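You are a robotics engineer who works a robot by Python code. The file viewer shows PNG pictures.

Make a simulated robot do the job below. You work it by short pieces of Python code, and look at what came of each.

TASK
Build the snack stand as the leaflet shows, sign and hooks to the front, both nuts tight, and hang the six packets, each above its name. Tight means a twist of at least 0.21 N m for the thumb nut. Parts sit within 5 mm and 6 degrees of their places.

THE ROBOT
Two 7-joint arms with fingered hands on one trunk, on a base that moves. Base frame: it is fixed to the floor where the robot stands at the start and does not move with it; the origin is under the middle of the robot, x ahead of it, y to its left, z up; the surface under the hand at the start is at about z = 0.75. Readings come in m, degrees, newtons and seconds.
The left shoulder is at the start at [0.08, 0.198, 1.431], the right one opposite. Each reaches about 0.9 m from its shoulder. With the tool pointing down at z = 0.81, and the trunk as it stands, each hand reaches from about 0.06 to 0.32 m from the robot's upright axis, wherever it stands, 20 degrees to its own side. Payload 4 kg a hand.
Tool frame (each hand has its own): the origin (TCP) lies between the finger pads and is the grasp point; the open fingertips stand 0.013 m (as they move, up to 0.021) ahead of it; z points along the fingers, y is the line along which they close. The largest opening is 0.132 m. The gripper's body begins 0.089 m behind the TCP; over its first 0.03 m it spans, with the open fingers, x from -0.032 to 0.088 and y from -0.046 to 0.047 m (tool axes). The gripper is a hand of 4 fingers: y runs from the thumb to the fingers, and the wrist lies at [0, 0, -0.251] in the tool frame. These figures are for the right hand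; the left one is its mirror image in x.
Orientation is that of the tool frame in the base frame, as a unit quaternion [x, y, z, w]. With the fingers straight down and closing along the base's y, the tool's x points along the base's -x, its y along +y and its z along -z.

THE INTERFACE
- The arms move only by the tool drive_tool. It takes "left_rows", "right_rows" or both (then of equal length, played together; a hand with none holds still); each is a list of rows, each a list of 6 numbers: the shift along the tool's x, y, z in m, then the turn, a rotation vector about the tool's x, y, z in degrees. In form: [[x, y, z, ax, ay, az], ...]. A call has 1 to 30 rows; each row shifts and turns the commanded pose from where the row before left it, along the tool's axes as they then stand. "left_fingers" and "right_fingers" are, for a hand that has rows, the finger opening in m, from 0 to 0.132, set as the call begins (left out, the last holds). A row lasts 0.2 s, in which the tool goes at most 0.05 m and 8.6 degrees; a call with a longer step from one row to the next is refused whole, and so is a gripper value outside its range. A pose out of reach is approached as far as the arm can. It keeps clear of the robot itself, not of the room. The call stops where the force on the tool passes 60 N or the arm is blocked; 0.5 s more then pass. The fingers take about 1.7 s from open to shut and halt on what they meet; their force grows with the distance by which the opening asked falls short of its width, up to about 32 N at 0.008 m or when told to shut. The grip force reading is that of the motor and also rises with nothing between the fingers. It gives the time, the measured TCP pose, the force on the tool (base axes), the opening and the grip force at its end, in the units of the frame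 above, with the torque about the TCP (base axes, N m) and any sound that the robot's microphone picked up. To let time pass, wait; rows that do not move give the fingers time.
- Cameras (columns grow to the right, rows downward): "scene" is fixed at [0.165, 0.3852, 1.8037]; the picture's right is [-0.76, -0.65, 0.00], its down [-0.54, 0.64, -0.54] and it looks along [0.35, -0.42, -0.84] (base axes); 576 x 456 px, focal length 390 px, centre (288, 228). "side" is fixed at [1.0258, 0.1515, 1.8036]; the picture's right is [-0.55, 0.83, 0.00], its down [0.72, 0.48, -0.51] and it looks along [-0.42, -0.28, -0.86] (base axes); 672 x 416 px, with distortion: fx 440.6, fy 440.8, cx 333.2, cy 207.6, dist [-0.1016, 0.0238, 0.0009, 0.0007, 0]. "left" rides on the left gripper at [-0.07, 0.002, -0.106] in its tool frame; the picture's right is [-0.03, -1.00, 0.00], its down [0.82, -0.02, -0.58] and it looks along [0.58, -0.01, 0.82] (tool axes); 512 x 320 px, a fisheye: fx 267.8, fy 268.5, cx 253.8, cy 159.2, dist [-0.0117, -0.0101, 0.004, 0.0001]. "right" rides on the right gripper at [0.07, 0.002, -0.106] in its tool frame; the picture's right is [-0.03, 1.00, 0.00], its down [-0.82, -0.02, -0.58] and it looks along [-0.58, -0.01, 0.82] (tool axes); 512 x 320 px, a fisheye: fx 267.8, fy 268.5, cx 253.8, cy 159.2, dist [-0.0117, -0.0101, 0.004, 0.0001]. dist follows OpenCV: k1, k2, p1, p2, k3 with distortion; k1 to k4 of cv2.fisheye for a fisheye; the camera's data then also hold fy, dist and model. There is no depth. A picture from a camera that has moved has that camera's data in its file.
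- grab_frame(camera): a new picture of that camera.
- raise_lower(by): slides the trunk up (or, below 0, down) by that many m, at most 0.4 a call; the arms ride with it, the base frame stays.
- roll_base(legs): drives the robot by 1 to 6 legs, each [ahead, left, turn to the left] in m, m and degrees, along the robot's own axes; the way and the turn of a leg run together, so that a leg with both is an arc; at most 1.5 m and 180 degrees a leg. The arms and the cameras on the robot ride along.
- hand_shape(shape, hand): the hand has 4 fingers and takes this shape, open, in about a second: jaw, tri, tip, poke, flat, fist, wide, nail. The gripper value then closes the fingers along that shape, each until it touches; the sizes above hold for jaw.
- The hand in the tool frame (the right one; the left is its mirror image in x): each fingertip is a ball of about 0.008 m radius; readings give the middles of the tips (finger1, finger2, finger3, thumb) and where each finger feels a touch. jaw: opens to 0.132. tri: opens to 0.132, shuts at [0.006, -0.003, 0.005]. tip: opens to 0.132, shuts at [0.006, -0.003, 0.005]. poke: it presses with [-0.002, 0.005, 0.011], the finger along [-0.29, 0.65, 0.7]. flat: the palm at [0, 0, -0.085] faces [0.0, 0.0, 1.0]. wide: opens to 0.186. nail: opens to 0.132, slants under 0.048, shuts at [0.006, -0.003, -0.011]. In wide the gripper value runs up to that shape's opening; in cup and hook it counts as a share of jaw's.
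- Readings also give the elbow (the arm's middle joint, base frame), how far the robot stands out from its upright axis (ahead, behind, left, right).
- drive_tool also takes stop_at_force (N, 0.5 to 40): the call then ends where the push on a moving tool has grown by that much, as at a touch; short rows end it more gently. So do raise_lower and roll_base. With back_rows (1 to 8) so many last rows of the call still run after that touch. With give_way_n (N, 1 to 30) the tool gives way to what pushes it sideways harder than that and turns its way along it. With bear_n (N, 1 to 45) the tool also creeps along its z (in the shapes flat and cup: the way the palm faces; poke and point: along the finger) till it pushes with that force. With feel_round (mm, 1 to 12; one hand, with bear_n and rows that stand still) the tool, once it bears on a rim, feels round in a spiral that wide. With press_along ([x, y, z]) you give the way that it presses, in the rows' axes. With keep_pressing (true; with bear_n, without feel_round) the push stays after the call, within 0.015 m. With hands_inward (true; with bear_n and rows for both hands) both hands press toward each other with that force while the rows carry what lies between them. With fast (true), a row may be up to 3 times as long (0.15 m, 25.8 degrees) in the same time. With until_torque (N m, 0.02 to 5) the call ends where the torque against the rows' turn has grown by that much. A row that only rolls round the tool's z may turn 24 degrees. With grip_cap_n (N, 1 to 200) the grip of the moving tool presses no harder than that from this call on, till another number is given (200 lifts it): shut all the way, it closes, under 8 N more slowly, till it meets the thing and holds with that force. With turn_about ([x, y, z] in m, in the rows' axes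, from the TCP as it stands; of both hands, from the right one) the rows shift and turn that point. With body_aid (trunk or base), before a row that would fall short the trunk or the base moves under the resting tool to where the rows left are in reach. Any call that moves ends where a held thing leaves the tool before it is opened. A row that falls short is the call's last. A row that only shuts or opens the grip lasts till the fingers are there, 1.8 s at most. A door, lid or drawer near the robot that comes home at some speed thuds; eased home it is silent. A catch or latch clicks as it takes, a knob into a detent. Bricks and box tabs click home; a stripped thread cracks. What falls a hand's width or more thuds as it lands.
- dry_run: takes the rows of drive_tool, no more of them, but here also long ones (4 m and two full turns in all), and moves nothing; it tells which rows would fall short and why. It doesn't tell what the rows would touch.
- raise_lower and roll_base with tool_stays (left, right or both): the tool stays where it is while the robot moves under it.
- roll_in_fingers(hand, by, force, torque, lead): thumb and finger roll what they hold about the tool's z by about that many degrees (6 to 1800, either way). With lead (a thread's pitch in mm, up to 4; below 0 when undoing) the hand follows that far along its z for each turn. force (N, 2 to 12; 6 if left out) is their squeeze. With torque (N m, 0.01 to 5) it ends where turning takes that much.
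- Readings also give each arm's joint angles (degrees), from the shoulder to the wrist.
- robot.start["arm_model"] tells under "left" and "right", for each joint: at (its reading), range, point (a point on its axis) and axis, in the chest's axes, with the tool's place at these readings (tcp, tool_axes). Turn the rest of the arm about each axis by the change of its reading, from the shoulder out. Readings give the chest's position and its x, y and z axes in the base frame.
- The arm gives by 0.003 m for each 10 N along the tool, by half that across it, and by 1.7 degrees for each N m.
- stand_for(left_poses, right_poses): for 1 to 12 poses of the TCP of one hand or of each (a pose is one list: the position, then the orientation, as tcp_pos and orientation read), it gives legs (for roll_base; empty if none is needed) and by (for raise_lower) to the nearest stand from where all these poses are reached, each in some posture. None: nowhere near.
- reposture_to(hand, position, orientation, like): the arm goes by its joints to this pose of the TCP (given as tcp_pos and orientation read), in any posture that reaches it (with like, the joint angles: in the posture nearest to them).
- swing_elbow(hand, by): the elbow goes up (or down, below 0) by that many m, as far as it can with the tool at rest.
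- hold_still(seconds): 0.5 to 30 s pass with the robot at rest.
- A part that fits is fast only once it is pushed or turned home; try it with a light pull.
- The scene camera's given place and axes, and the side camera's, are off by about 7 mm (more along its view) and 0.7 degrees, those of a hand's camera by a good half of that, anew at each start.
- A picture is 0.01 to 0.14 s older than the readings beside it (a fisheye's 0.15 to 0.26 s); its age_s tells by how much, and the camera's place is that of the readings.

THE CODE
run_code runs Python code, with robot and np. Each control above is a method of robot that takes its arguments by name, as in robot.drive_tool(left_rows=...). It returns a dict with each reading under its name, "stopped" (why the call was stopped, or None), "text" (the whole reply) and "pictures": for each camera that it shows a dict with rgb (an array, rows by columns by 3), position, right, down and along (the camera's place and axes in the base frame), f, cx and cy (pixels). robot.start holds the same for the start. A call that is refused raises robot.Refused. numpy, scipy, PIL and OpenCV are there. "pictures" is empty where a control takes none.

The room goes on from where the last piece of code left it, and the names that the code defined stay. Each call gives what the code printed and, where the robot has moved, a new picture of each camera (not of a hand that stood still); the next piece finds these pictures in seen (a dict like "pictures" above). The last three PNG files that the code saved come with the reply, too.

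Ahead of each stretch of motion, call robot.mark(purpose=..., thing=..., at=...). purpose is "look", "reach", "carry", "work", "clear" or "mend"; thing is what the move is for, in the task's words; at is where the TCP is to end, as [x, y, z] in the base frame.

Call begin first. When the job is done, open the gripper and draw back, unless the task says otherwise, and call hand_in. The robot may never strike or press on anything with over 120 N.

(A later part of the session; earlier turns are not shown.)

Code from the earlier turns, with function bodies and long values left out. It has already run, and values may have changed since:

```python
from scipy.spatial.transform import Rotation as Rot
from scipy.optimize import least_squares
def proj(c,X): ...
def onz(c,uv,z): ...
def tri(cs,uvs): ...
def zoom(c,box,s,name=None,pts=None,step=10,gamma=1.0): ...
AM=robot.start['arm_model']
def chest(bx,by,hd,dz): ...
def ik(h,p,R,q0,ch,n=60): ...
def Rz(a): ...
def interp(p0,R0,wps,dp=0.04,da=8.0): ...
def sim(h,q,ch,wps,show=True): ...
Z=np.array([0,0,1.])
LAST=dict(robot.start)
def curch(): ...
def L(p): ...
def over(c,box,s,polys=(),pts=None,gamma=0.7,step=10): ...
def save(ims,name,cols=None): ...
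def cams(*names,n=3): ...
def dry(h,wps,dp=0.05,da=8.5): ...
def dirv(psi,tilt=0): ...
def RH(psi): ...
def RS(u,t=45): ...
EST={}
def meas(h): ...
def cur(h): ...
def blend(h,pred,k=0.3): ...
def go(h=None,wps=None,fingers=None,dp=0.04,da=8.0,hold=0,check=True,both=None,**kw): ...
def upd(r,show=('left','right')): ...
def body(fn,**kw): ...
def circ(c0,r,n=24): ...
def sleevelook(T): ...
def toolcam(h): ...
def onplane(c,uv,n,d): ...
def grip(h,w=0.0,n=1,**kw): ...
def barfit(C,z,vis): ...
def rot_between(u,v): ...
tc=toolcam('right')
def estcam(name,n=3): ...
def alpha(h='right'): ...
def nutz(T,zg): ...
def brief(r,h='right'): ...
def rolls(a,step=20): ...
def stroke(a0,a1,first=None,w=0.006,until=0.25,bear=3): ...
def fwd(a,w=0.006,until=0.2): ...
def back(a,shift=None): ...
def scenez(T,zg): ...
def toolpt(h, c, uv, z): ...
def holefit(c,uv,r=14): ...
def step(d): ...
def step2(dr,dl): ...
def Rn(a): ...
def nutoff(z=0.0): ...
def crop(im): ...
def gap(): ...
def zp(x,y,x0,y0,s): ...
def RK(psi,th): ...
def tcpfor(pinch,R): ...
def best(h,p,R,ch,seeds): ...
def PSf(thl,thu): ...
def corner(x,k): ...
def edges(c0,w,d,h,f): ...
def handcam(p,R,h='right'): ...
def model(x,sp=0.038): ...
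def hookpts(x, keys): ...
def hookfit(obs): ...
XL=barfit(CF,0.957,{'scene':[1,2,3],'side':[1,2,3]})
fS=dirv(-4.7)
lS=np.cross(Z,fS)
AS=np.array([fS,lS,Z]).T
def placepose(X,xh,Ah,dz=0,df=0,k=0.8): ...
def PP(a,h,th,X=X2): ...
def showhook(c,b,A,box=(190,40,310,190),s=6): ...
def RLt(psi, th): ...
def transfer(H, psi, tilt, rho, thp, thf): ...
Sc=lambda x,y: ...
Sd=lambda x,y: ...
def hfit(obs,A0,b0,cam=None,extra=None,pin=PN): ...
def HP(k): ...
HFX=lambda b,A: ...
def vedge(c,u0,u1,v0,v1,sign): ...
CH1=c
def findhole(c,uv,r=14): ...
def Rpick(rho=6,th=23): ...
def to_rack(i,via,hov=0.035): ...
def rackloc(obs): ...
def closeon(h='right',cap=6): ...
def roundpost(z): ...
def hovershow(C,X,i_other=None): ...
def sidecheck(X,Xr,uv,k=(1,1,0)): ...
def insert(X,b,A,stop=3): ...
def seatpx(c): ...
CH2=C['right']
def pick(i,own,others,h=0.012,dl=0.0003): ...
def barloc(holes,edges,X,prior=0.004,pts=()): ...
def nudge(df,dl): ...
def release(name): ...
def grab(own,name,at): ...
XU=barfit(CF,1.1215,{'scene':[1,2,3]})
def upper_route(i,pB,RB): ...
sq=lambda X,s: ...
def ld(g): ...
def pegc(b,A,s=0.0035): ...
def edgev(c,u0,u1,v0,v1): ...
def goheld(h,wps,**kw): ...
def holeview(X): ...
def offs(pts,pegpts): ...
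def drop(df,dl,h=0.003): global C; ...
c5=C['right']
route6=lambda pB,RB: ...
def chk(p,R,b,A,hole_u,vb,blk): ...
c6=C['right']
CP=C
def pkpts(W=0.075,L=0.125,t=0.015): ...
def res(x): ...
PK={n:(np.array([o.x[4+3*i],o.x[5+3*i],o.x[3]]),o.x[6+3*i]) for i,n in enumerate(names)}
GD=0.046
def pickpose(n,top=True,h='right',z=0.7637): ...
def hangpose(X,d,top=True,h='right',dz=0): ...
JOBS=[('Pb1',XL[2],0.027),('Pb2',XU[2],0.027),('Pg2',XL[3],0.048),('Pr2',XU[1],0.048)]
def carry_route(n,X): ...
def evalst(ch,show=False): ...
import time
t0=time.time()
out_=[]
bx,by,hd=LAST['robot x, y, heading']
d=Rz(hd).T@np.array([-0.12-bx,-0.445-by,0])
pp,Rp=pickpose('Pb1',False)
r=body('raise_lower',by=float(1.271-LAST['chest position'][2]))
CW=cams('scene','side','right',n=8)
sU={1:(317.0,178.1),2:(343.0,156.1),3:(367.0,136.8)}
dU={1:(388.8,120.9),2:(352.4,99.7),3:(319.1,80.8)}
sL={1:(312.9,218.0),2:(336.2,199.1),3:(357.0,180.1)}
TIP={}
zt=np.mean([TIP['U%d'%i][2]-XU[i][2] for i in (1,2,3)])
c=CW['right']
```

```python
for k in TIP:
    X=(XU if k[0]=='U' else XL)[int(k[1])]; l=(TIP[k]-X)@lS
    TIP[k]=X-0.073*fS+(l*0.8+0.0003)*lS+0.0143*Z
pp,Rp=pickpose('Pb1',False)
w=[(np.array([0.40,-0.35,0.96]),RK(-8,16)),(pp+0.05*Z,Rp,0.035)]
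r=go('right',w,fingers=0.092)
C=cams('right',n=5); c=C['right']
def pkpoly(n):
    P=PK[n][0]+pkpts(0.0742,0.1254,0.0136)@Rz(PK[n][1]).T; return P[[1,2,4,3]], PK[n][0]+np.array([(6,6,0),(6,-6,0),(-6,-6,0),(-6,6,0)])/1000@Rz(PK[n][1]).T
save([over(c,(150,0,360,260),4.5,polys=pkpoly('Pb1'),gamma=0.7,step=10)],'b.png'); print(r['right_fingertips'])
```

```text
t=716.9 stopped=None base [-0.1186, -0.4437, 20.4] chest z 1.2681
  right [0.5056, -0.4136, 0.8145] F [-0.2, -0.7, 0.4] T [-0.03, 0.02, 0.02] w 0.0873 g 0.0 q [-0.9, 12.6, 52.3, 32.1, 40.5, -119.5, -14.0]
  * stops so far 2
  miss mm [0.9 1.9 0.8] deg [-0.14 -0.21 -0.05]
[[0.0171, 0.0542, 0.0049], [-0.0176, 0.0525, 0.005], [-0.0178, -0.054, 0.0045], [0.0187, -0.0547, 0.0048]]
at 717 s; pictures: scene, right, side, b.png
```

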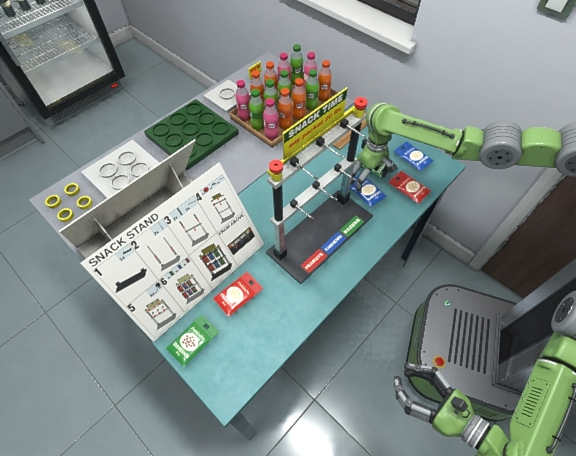

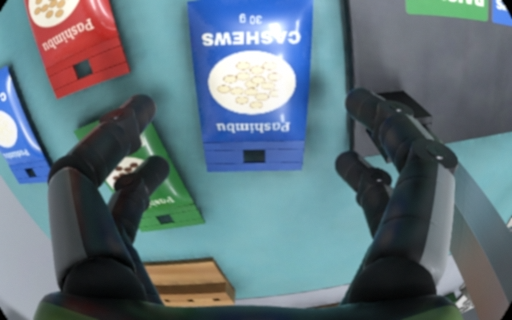

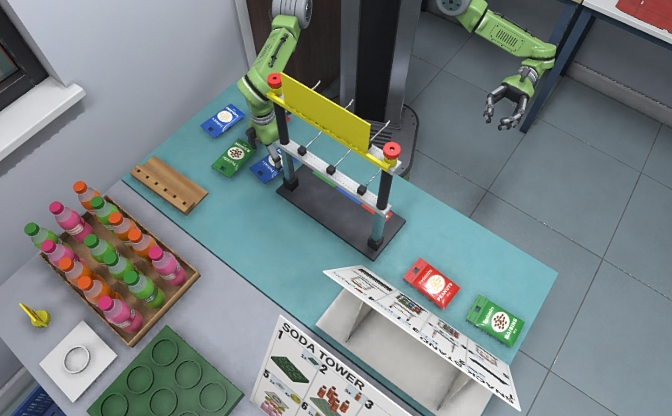

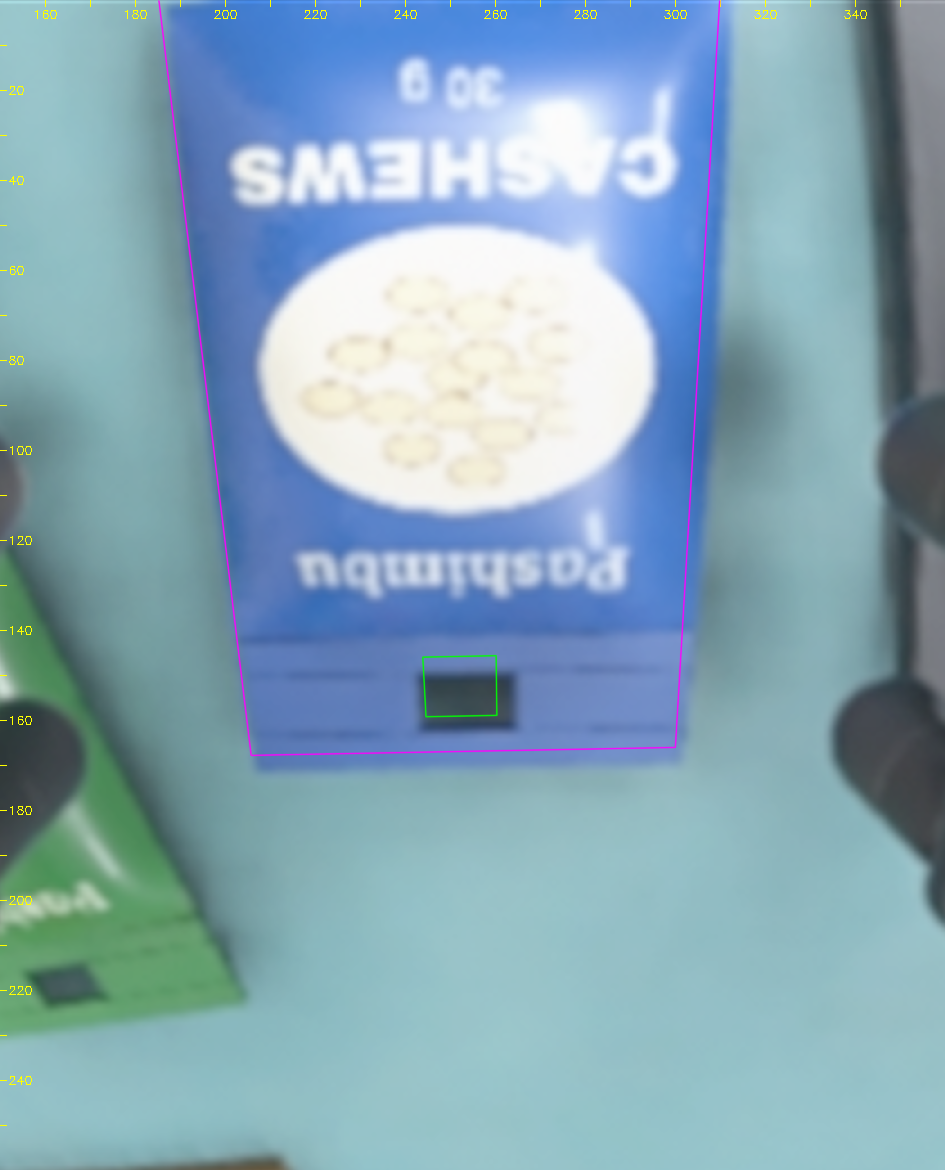

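```python
PM={'TL':(0.0135,0.0375),'TR':(0.0135,-0.0375),'HL':(-0.012,0.0375),'HR':(-0.012,-0.0375),'BL':(-0.1115,0.0375),'BR':(-0.1115,-0.0375),'hTL':(0.006,0.008),'hTR':(0.006,-0.008),'hBL':(-0.006,0.008),'hBR':(-0.006,-0.008)}
obs={'TR':(206.7,171.5),'TL':(301.7,169.8),'HR':(203.3,142.5),'HL':(303.8,140.3),'BR':(187,1.5),'hBR':(242.8,149.6),'hBL':(264.5,149.4),'hTR':(243.4,162.2),'hTL':(264.3,162)}
hc=handcam(*cur('right')); P0,yaw=PK['Pb1']
for z in (0.758,0.760,0.762):
    Q=(onz(hc,np.array(list(obs.values())),z)-P0)@Rz(yaw)*1000; print(z,dict(zip(obs,np.round(Q[:,:2],1).tolist())))
print('plate edge',np.round((onz(hc,np.array([(340,10),(344,60),(349,148)]),0.752)-P0)@Rz(yaw)*1000,1))
print(cur('right')[0],meas('right')[0])
```

```text
0.758 {'TR': [13.7, -36.0], 'TL': [14.1, 38.5], 'HR': [-13.1, -35.1], 'HL': [-12.9, 38.0], 'BR': [-112.3, -35.0], 'hBR': [-6.0, -6.5], 'hBL': [-5.7, 9.4], 'hTR': [5.4, -6.7], 'hTL': [5.7, 9.2]}
0.76 {'TR': [12.1, -35.5], 'TL': [12.5, 38.1], 'HR': [-14.3, -34.6], 'HL': [-14.2, 37.6], 'BR': [-112.3, -34.5], 'hBR': [-7.3, -6.4], 'hBL': [-7.1, 9.3], 'hTR': [4.0, -6.5], 'hTL': [4.2, 9.1]}
0.762 {'TR': [10.6, -35.0], 'TL': [10.9, 37.6], 'HR': [-15.6, -34.1], 'HL': [-15.4, 37.1], 'BR': [-112.3, -34.0], 'hBR': [-8.6, -6.3], 'hBL': [-8.4, 9.2], 'hTR': [2.5, -6.4], 'hTL': [2.7, 9.0]}
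plate edge [[-105.4   58.    -6.4]
 [ -71.8   63.1   -6.4]
 [  -1.6   76.7   -6.4]]
[ 0.50495051 -0.41491074  0.81394   ] [ 0.5056 -0.4136  0.8145]
at 717 s; pictures: none, as the robot has not moved
```

```python
PK['Pb1']=(P0+Rz(yaw)@np.array([0,0.0014,0]),yaw)
pp,Rp=pickpose('Pb1',False,z=0.7642)
r=go('right',[(pp+0.012*Z,Rp,0.02)],fingers=0.085)
r=go('right',[(pp,Rp,0.004)],stop_at_force=3); print(r['right_fingertips'])
r=closeon('right',6); print(r['right_grip_width'],r['right_tcp_pos'])
C=cams('right',n=4); c=C['right']
save([over(c,(110,0,400,260),4,gamma=0.7,step=10)],'b.png')
```

```text
t=717.8 stopped=None base [-0.1186, -0.4437, 20.4] chest z 1.2681
  right [0.5065, -0.4129, 0.7775] F [0.5, -0.3, 0.2] T [-0.02, 0.01, -0.04] w 0.0833 g 0.1 q [-1.0, 14.5, 45.9, 31.7, 36.6, -112.3, -17.9]
  * stops so far 2
  miss mm [1.5 1.2 1.3] deg [-0.13 -0.1  -0.05]
t=718.8 stopped=None base [-0.1186, -0.4437, 20.4] chest z 1.2681
  right [0.5041, -0.4117, 0.7651] F [0.0, 0.4, 1.7] T [-0.05, -0.02, -0.01] w 0.0839 g 0.1 q [-0.9, 15.2, 43.9, 31.3, 35.9, -110.2, -19.0]
  * right_touch [None, [-0.0221, 0.0532, 0.0149], [-0.0198, -0.0525, 0.0145], None]
  * stops so far 2
  miss mm [-0.9  2.4  0.9] deg [ 0.14  0.21 -0.05]
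[[0.0184, 0.0507, 0.0054], [-0.0174, 0.0505, 0.0055], [-0.018, -0.0501, 0.0045], [0.0182, -0.0505, 0.0057]]
t=720.3 stopped=None base [-0.1186, -0.4437, 20.4] chest z 1.2672
  * stops so far 2
  g 5.5 [[0.0182, 0.0414, 0.0051], [-0.0179, 0.0421, 0.0052], [-0.018, -0.0433, 0.0049], [0.0186, -0.0434, 0.0048]] [[0.0182, 0.0379, 0.0066], [-0.019, 0.0367, 0.0066], [-0.0193, -0.0395, 0.006], [0.0183, -0.0368, 0.0054]] [-0.01, 0.01, 1.81]
0.0693 [0.504, -0.4116, 0.765]
at 720 s; pictures: scene, right, side, b.png
```

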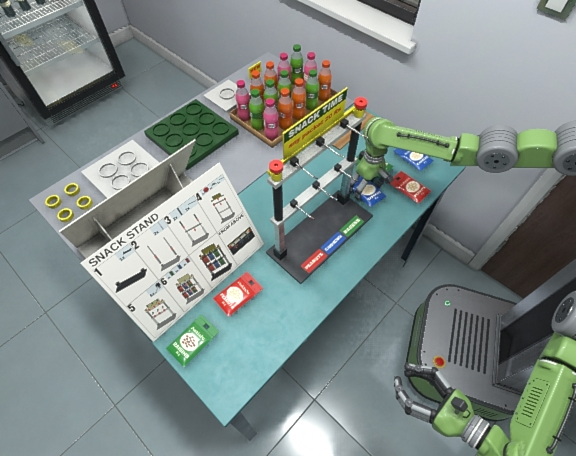

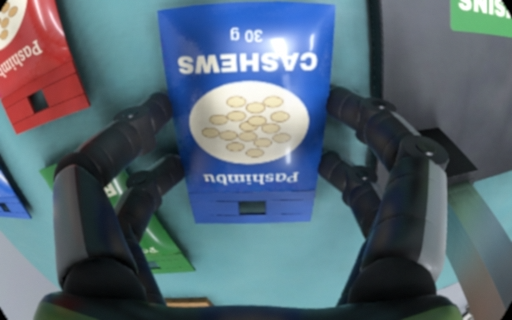

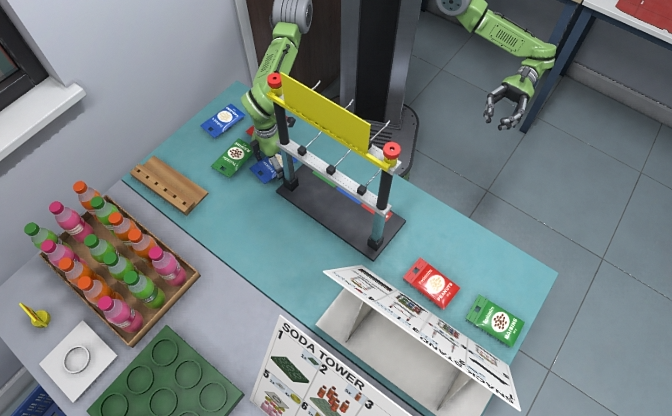

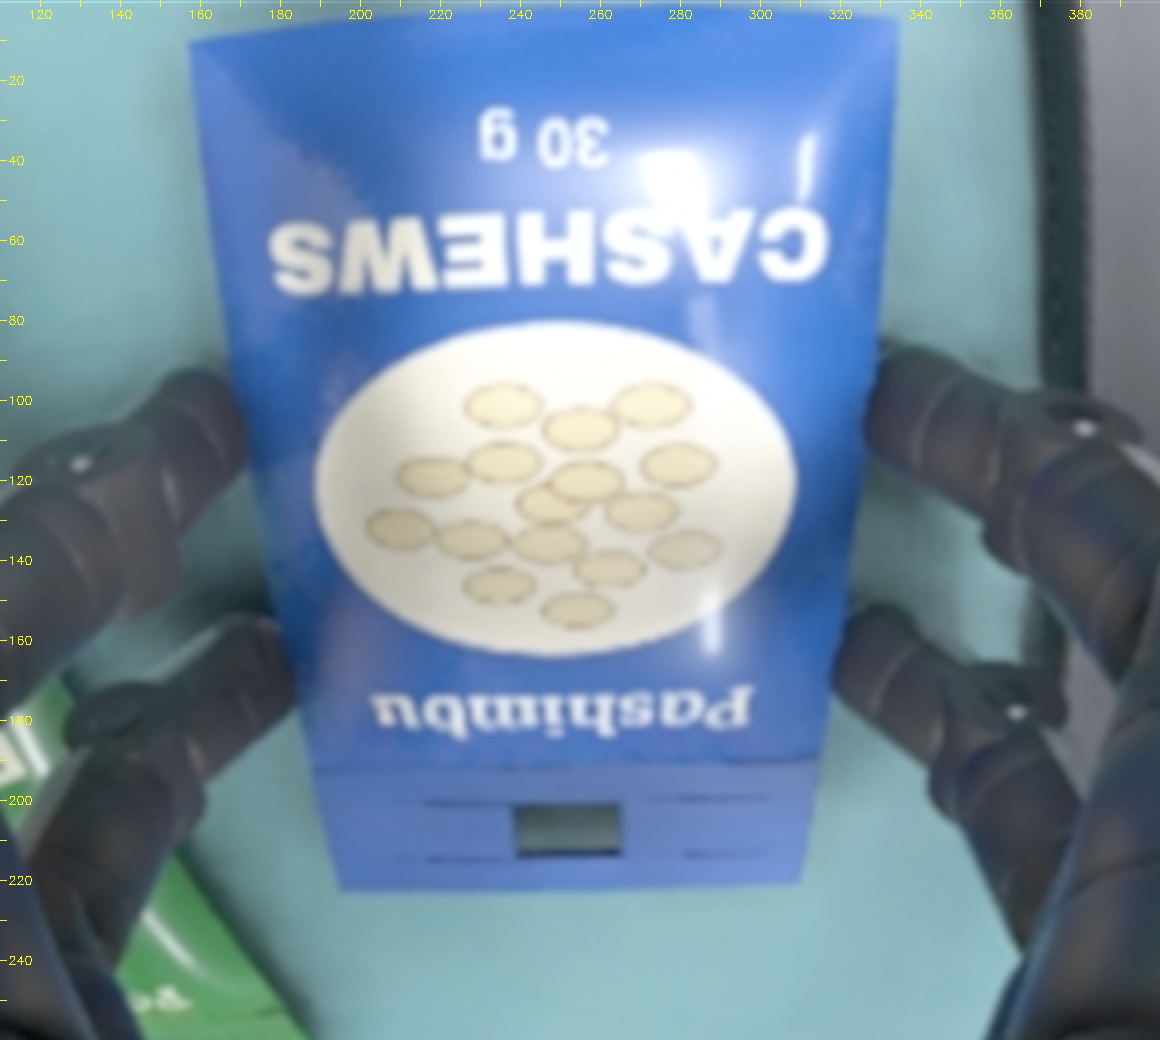

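```python
PM={'TL':(0.0138,0.0373),'TR':(0.0138,-0.0373),'HL':(-0.0128,0.037),'HR':(-0.0128,-0.037),'BL':(-0.1122,0.037),'BR':(-0.1122,-0.037),'hTL':(0.0058,0.008),'hTR':(0.0058,-0.008),'hBL':(-0.0058,0.008),'hBR':(-0.0058,-0.008)}
AP0=np.array([[-1.,0,0],[0,1,0],[0,0,-1]]).T
def pfit(obs,cam,b0=(-GD,0,0.006),A0=AP0):
    P=np.array([PM[k]+(0,) for k in obs]); uv=np.array(list(obs.values()))
    def res(x): 
        A=Rot.from_rotvec(x[3:]).as_matrix()@A0; cz=(x[:3]+A@np.array([-GD,0,0]))[2]
        return np.r_[(proj(cam,P@A.T+x[:3])-uv).ravel(),x[3:]*10,(cz-0.006)*200]
    o=least_squares(res,np.r_[b0,0,0,0],x_scale=[.001]*3+[.01]*3); A=Rot.from_rotvec(o.x[3:]).as_matrix()@A0
    print('hole in tool mm',np.round(o.x[:3]*1000,1),'rot',np.round(np.degrees(o.x[3:]),1),'res',np.round(np.abs(o.fun).max(),2)); return o.x[:3],A
obs={'TR':(195,223),'TL':(310,221),'HR':(188.5,192.7),'HL':(314.5,190.3),'BR':(157,10.3),'BL':(335,4),'hBR':(238.2,201),'hBL':(265.6,200.6),'hTR':(238.7,214.3),'hTL':(265.5,213.9)}
bp,Ap=pfit(obs,tc)
AH=np.array([Z,lS,-fS]).T   # packet axes when it hangs
def ppose(X,b,A): 
    R=AH@A.T; return X-R@b,R
def prepose(key,b,A,gap=0.016): return ppose(TIP[key]-gap*fS,b,A)
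def carry(n,key,b,A,thing):
    X=(XU if key[0]=='U' else XL)[int(key[1])]; p,R=cur('right'); ph,Rh=prepose(key,b,A)
    w=carry_route(n,X); w[0]=(p+0.05*Z,R,0.017); w[-1]=(ph,Rh,0.018)
    robot.mark(purpose='carry',thing=thing,at=[float(v) for v in ppose(X+0.005*Z-0.035*fS,b,A)[0]])
    return w
w=carry('Pb1','L2',bp,Ap,'blue CASHEWS packet')
for x in w: print(np.round(x[0],3))
Q=sim('right',np.array(LAST['right_joint angles']),curch(),w+[ppose(XL[2]+0.005*Z-0.027*fS,bp,Ap)]); print(dry('right',w))
```

```text
hole in tool mm [-47.3  -0.4   4.4] rot [ 0.3 -0.5  0.3] res 1.05
[ 0.505 -0.413  0.814]
[ 0.45  -0.45   0.861]
[ 0.418 -0.345  0.913]
[ 0.423 -0.21   0.924]
[ 0.454 -0.171  0.926]
[ 0.505 -0.413  0.814] [  -1   13   52   32   41 -119  -14] err 0.000 elbow [ 0.22 -0.53  1.07]
[ 0.45  -0.45   0.861] [  -7  -27   68   70   21 -110  -20] err 0.000 elbow [ 0.08 -0.57  1.02]
[ 0.418 -0.345  0.913] [-38 -31  56  80 -28 -89  -1] err 0.000 elbow [ 0.04 -0.59  0.99]
[ 0.423 -0.21   0.924] [-50   0  37  52 -59 -90  26] err 0.000 elbow [ 0.07 -0.48  0.99]
[ 0.454 -0.171  0.926] [-48  15  27  40 -67 -87  33] err 0.000 elbow [ 0.1  -0.43  1.01]
[ 0.516 -0.177  0.916] [-41  24  21  32 -73 -79  35] err 0.000 elbow [ 0.13 -0.41  1.02]
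every row is in reach
right fingertips at the last pose, as now bent (base frame): [[0.46, -0.13, 0.907], [0.46, -0.13, 0.943], [0.454, -0.214, 0.944], [0.454, -0.215, 0.908]]
at 720 s; pictures: scene, side
```

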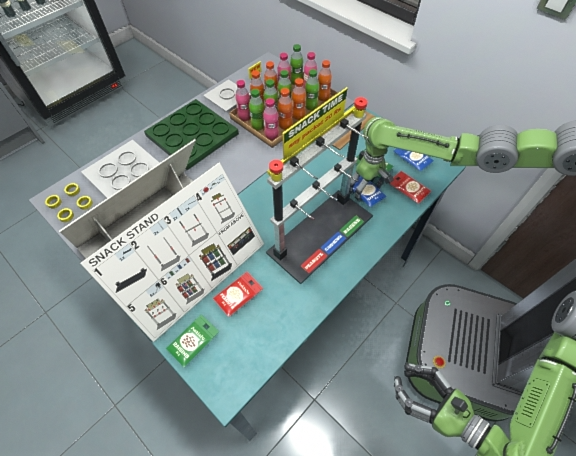

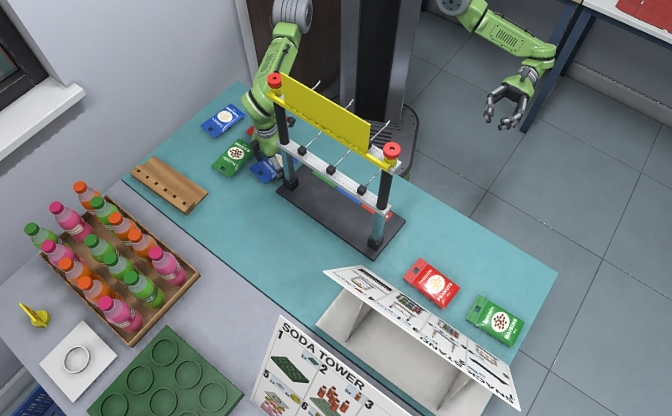

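```python
HUNG={}
def segd(P,a,b):
    t=np.clip((P-a)@(b-a)/((b-a)@(b-a)),0,1); return np.linalg.norm(P-a-t[:,None]*(b-a),axis=1)
def handpts(h,op=0.075):
    s=1 if h=='right' else -1; o=[]
    for x in (-0.018,0.018):
        for sg in (-1,1):
            for y,z in ((op/2+0.006,0.005),(op/2+0.018,-0.012),(op/2*0.6+0.034,-0.04),(0.045,-0.07),(0.038,-0.10)): o.append((x,sg*y,z,0.010))
    o+=[(0,0,z,0.05) for z in (-0.12,-0.17,-0.21,-0.25)]+[(s*0.07,y,-0.112,0.022) for y in (-0.02,0.02)]
    return np.array(o)
def clear(h,wps,b=None,A=None,op=0.075,start=None,skip=()):
    p0,R0=start or cur(h); H=handpts(h,op)
    if b is not None:
        G=np.array([(u,v,0) for u in np.linspace(-0.11,0.013,9) for v in np.linspace(-0.036,0.036,7)]); H=np.vstack([H,np.c_[G@A.T+b,np.where(G[:,0]<-0.015,0.008,0.002)]])
    ob={}
    for k in TIP:
        X=(XU if k[0]=='U' else XL)[int(k[1])]
        if k not in skip: ob['wire '+k]=(X+0.008*Z,TIP[k],0.003)
    for i in (0,4): ob['post %d'%i]=(np.r_[XU[i][:2],0.77],np.r_[XU[i][:2],1.165],0.016)
    for nm,X in (('L',XL),('U',XU)): ob['bar '+nm]=(X[0]+0.012*lS-0.006*Z,X[4]-0.012*lS-0.006*Z,0.014)
    for k,P in HUNG.items():
        for v in (-0.03,0,0.03): ob['packet %s %.2f'%(k,v)]=(P+v*lS+0.008*Z,P+v*lS-0.105*Z,0.008)
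    res={}
    for p,R in interp(p0,R0,[(w[0],w[1]) for w in wps],0.01,3):
        W=H[:,:3]@R.T+p
        for k,(a,b_,r_) in ob.items():
            d=(segd(W,a,b_)-H[:,3]-r_).min()
            if d<res.get(k,(9,))[0]: res[k]=(round(d,3),np.round(p,3).tolist())
    for k,v in sorted(res.items(),key=lambda t:t[1][0])[:4]: print('  ',k,v)
w[1]=(np.array([0.462,-0.41,0.86]),w[1][1])
clear('right',w,bp,Ap)
r=goheld('right',w[:1]); print(r.get('right_touch'),r['right_grip_width'])
assert r['stopped'] is None and sum(t is not None for t in r['right_touch'])>=3
r=goheld('right',w[1:],dp=0.032)
C=cams('right','scene','side',n=5); c=C['right']
save([over(c,(140,0,360,260),4,gamma=0.7,step=10),zoom(C['scene'],(300,160,400,270),8)],'b.png')
```

```text
wire L2 (np.float64(0.011), [0.454, -0.171, 0.926])
   post 4 (np.float64(0.012), [0.5, -0.413, 0.82])
   wire L3 (np.float64(0.015), [0.42, -0.297, 0.917])
   bar L (np.float64(0.018), [0.505, -0.413, 0.784])
t=721.3 stopped=None base [-0.1186, -0.4437, 20.4] chest z 1.2671
  right [0.5041, -0.4121, 0.8126] F [-0.4, -0.1, 0.3] T [0.0, -0.02, 0.0] w 0.0692 g 6.1 q [-0.9, 12.6, 52.6, 31.4, 40.6, -119.0, -14.3]
  * right_touch [[0.0175, 0.0369, 0.0058], [-0.0175, 0.0372, 0.0052], [-0.0179, -0.0374, 0.0041], [0.0172, -0.0371, 0.004]]
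  * stops so far 2
  miss mm [-0.6  1.3 -1.9] deg [ 0.21  0.14 -0.03]
[[0.0175, 0.0369, 0.0058], [-0.0175, 0.0372, 0.0052], [-0.0179, -0.0374, 0.0041], [0.0172, -0.0371, 0.004]] 0.0692
t=722.8 stopped=stopped in row 6 (right hand): the held thing left the tool; the commanded pose is now the base [-0.1186, -0.4437, 20.4] chest z 1.2677
  right [0.466, -0.4094, 0.8568] F [-0.6, -0.9, -0.4] T [-0.01, -0.02, 0.03] w 0.0413 g 0.0 q [-10.7, -18.0, 66.2, 61.0, 21.4, -110.9, -15.7]
  * heard thud
  * stops so far 2
  miss mm [  11.8 -238.1  -68.9] deg [ 8.72 65.83 -4.61]
at 724 s; pictures: scene, right, side, b.png
```

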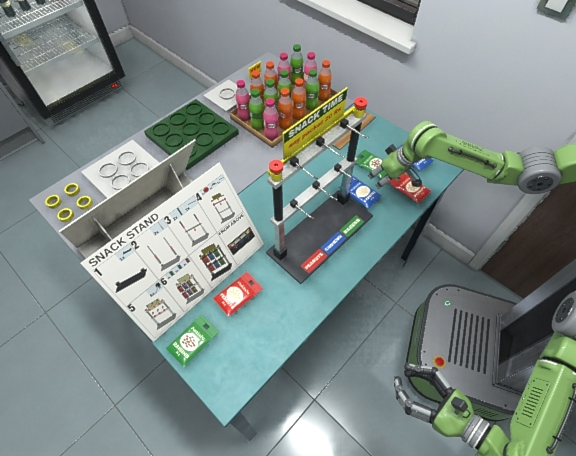

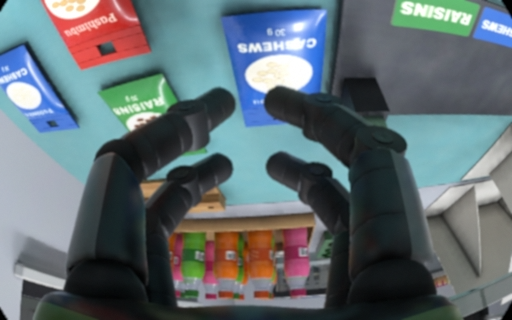

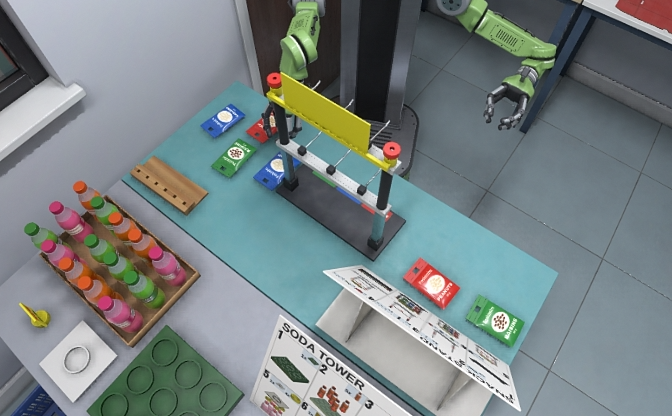

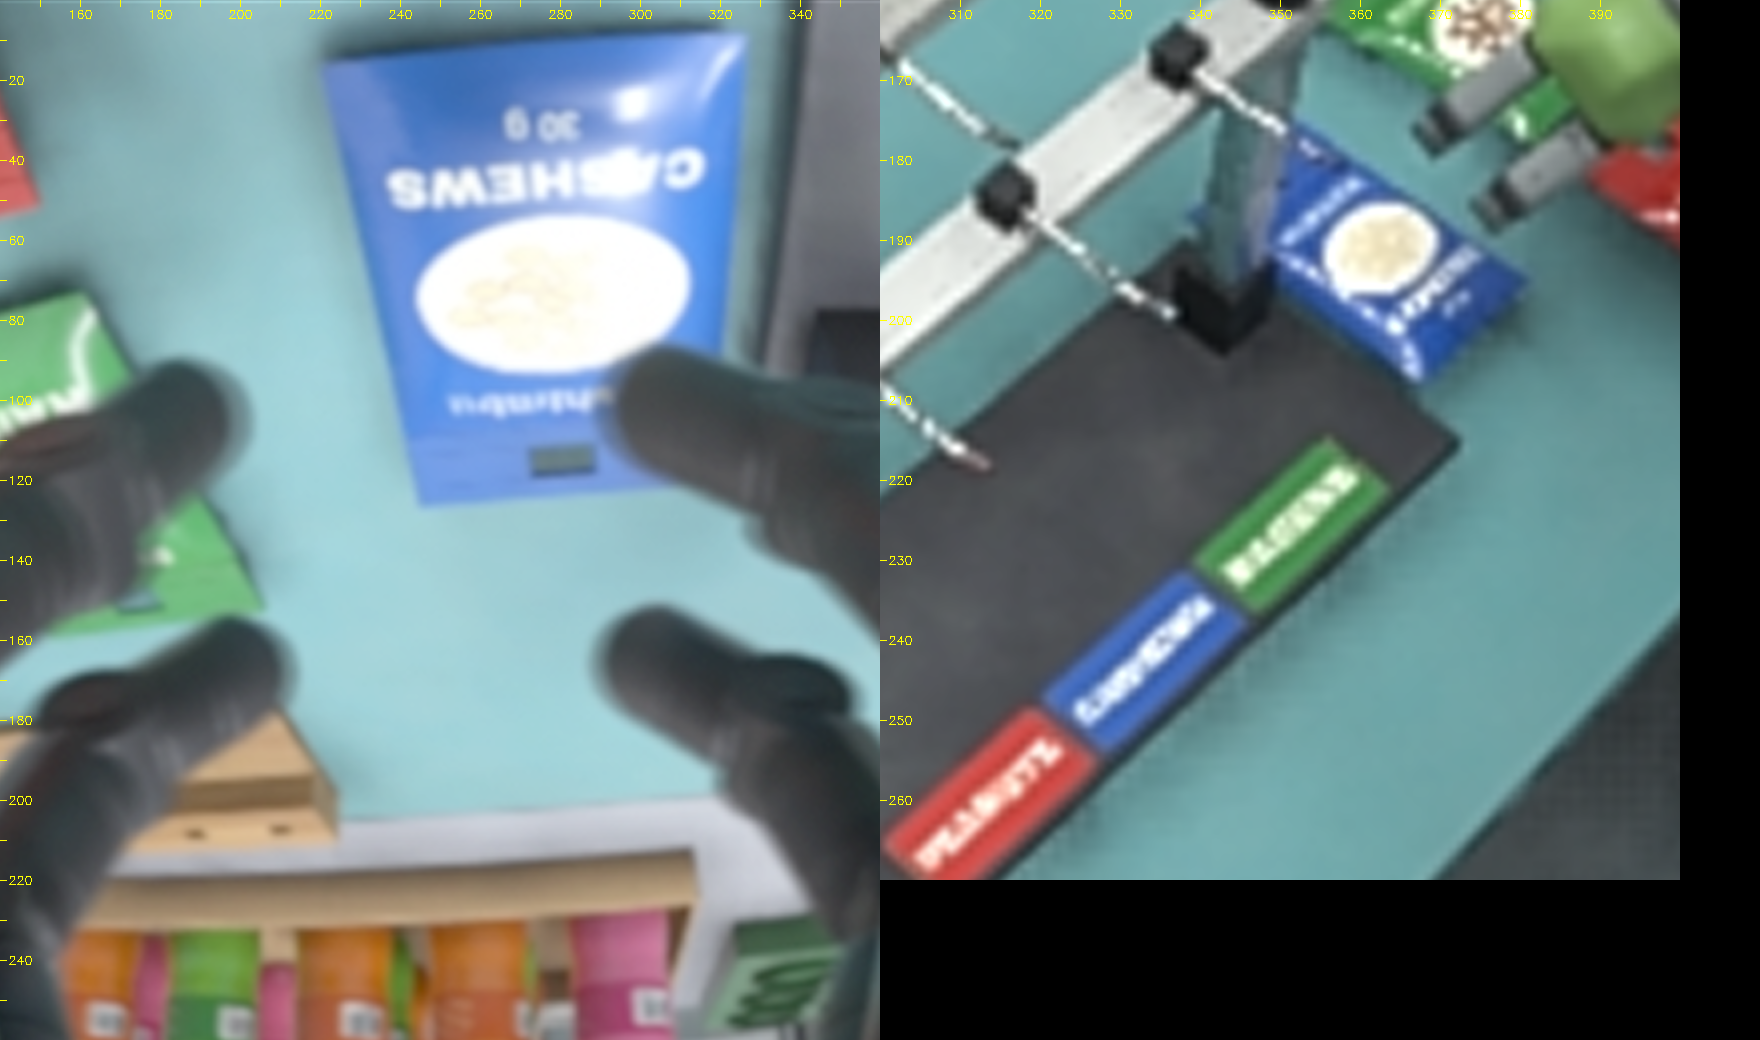

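```python
CL=cams('left','right','scene','side',n=6)
save([zoom(CL['left'],(95,5,245,55),12)],'b.png')
save([zoom(CL['left'],(400,30,512,110),10),zoom(CL['side'],(235,135,310,200),10)],'c.png')
print(LAST['right_grip_width'])
```

```text
0.0413
at 724 s; pictures: b.png
```

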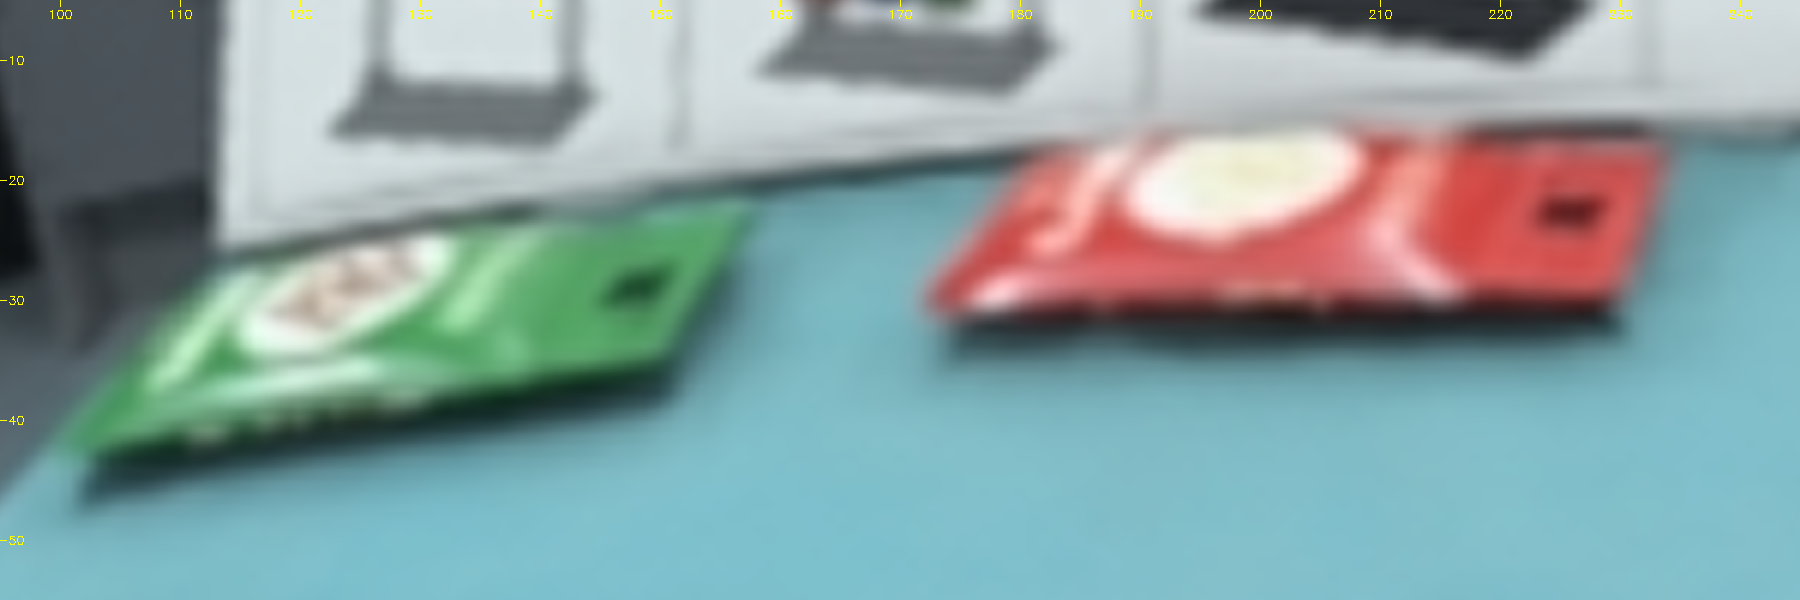

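```python
pp,Rp=pickpose('Pb2',False,z=0.766)
robot.mark(purpose='reach',thing='blue CASHEWS packet',at=[float(v) for v in pp])
w=[(np.array([0.462,-0.56,0.84]),RK(-9.3,8)),(pp+0.035*Z,Rp,0.03)]
Q=sim('right',np.array(LAST['right_joint angles']),curch(),w)
r=go('right',w,fingers=0.086)
C=cams('right',n=5); c=C['right']
save([over(c,(150,0,360,260),4.5,polys=pkpoly('Pb2'),gamma=0.7,step=10)],'b.png'); print(r['right_fingertips'])
```

```text
[ 0.462 -0.56   0.84 ] [  14  -19   70   56   41 -124  -32] err 0.000 elbow [ 0.13 -0.59  1.03]
[ 0.46  -0.652  0.801] [  27   -9   63   47   44 -125  -43] err 0.000 elbow [ 0.16 -0.62  1.03]
t=726.1 stopped=None base [-0.1186, -0.4437, 20.4] chest z 1.2672
  right [0.4596, -0.653, 0.8033] F [0.1, 0.0, 0.2] T [0.01, -0.01, 0.01] w 0.0841 g 0.2 q [27.5, -10.4, 64.6, 46.6, 44.3, -125.5, -43.7]
  * stops so far 2
  miss mm [-0.9 -1.   2.3] deg [ 0.11 -0.01  0.35]
[[0.0179, 0.0502, 0.0061], [-0.0181, 0.0516, 0.0065], [-0.0186, -0.0508, 0.0057], [0.0181, -0.0505, 0.006]]
at 726 s; pictures: scene, right, side, b.png
```

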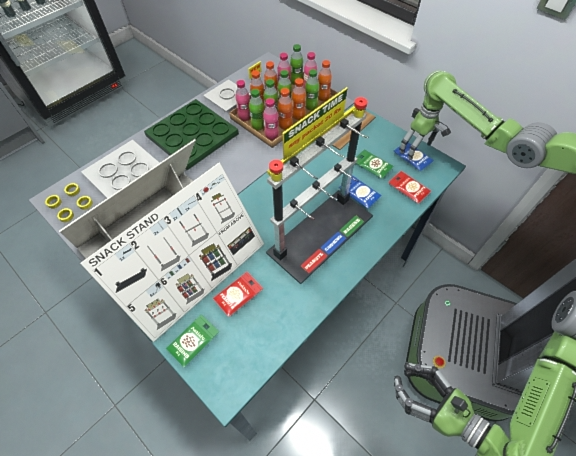

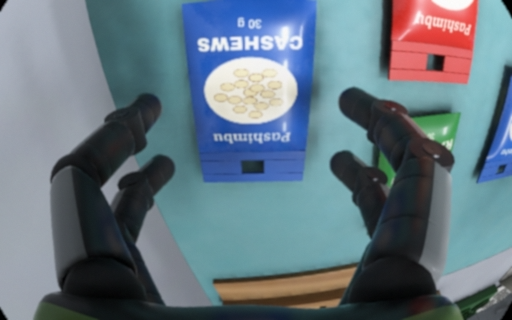

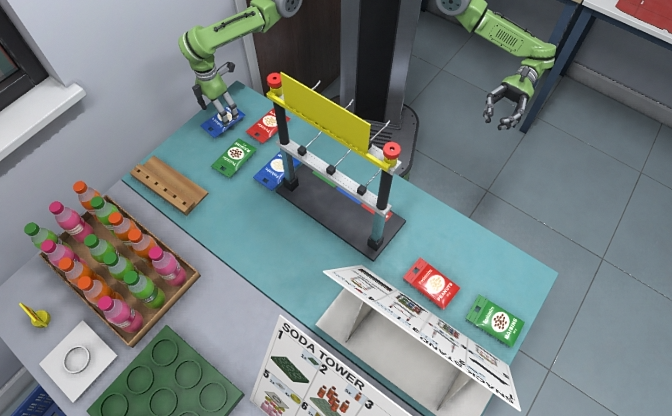

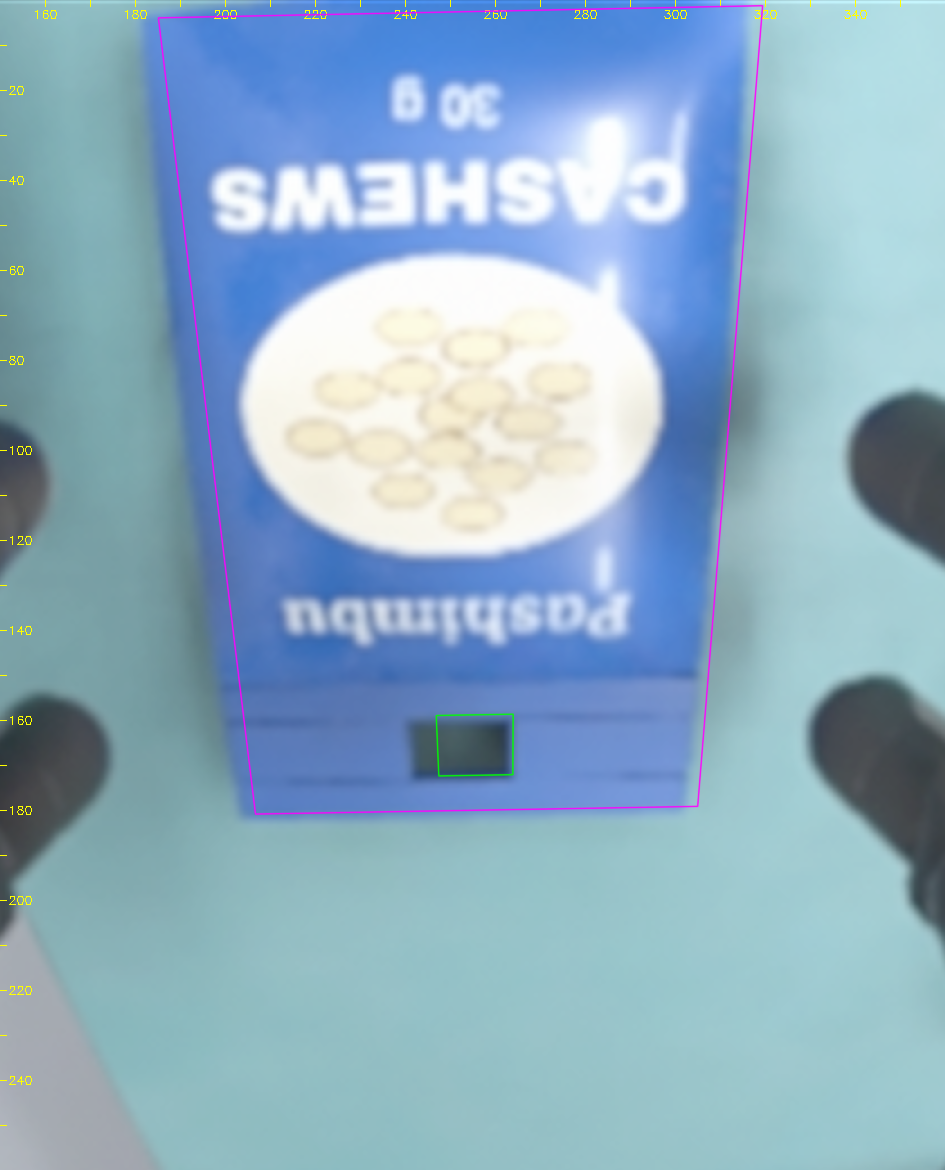

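```python
GD=0.058
def locate(n,obs,h='right',z=0.7585):
    hc=handcam(*cur(h),h); P0,yaw=PK[n]; P=np.array([PM[k]+(0,) for k in obs]); uv=np.array(list(obs.values()))
    o=least_squares(lambda x:np.r_[(proj(hc,x[:3]+P@Rz(x[3]).T)-uv).ravel(),(x[2]-z)*300],np.r_[P0,yaw],x_scale=[.001]*3+[1])
    print('shift mm',np.round((o.x[:3]-P0)*1000,1),'yaw',round(o.x[3],1),'res',round(np.abs(o.fun).max(),2)); PK[n]=(o.x[:3],o.x[3])
locate('Pb2',{'TR':(203.3,182),'TL':(302,180),'HR':(199,153),'HL':(305,150.3),'hBR':(240.8,160),'hBL':(263.5,159.6),'hTR':(241.5,173),'hTL':(263.5,172.7)})
pp,Rp=pickpose('Pb2',False,z=0.7665)
r=go('right',[(pp+0.008*Z,Rp,0.018),(pp,Rp,0.005)],fingers=0.083); 
r=upd(robot.drive_tool(right_rows=[[0.]*6]*5,bear_n=5),('right',)); print(r['right_fingertips'])
r=upd(robot.drive_tool(right_rows=[[0.]*6]*5,right_fingers=0.0,grip_cap_n=10),('right',)); print(r['right_fingertips']); EST.clear()
C=cams('right',n=4); c=C['right']; cg=c
save([over(c,(110,0,400,260),4,gamma=0.7,step=10)],'b.png')
```

```text
shift mm [ 0.7 -0.7 -1.6] yaw -9.3 res 0.5
t=727.2 stopped=None base [-0.1186, -0.4437, 20.4] chest z 1.2672
  right [0.45, -0.6522, 0.7673] F [0.0, -0.2, -0.2] T [0.0, 0.0, 0.0] w 0.0853 g 0.0 q [27.4, -11.5, 60.0, 48.2, 40.4, -119.1, -47.5]
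  * stops so far 2
  miss mm [ 0.7 -1.4  0.8] deg [ 0.1  -0.24  0.36]
t=728.7 stopped=None base [-0.1186, -0.4437, 20.4] chest z 1.2662
  right [0.4493, -0.65, 0.7641] F [-0.15, -0.16, 3.23] T [0.02, -0.04, 0.02] w 0.0839 g 0.0 q [27.4, -11.3, 59.5, 48.1, 40.0, -118.2, -47.9]
  * right_touch [None, [-0.0166, 0.052, 0.0136], [-0.0166, -0.0522, 0.0135], None]
  * stops so far 2
[[0.0182, 0.0489, 0.0053], [-0.0188, 0.0493, 0.0054], [-0.0181, -0.0503, 0.0053], [0.0185, -0.0495, 0.0058]]
t=730.5 stopped=None base [-0.1186, -0.4437, 20.4] chest z 1.2662
  right [0.4494, -0.65, 0.764] F [-0.02, 0.69, 4.43] T [0.11, -0.02, -0.05] w 0.0684 g 10.0 q [27.3, -11.2, 59.5, 48.0, 39.9, -118.3, -47.7]
  * right_touch [[0.0188, 0.0389, 0.0068], [-0.0182, 0.0375, 0.0058], [-0.0179, -0.0383, 0.0058], [0.0182, -0.0367, 0.0044]]
  * stops so far 2
[[0.0185, 0.0423, 0.0053], [-0.018, 0.0433, 0.0049], [-0.0178, -0.0417, 0.005], [0.0177, -0.0426, 0.0053]]
at 731 s; pictures: scene, right, side, b.png
```

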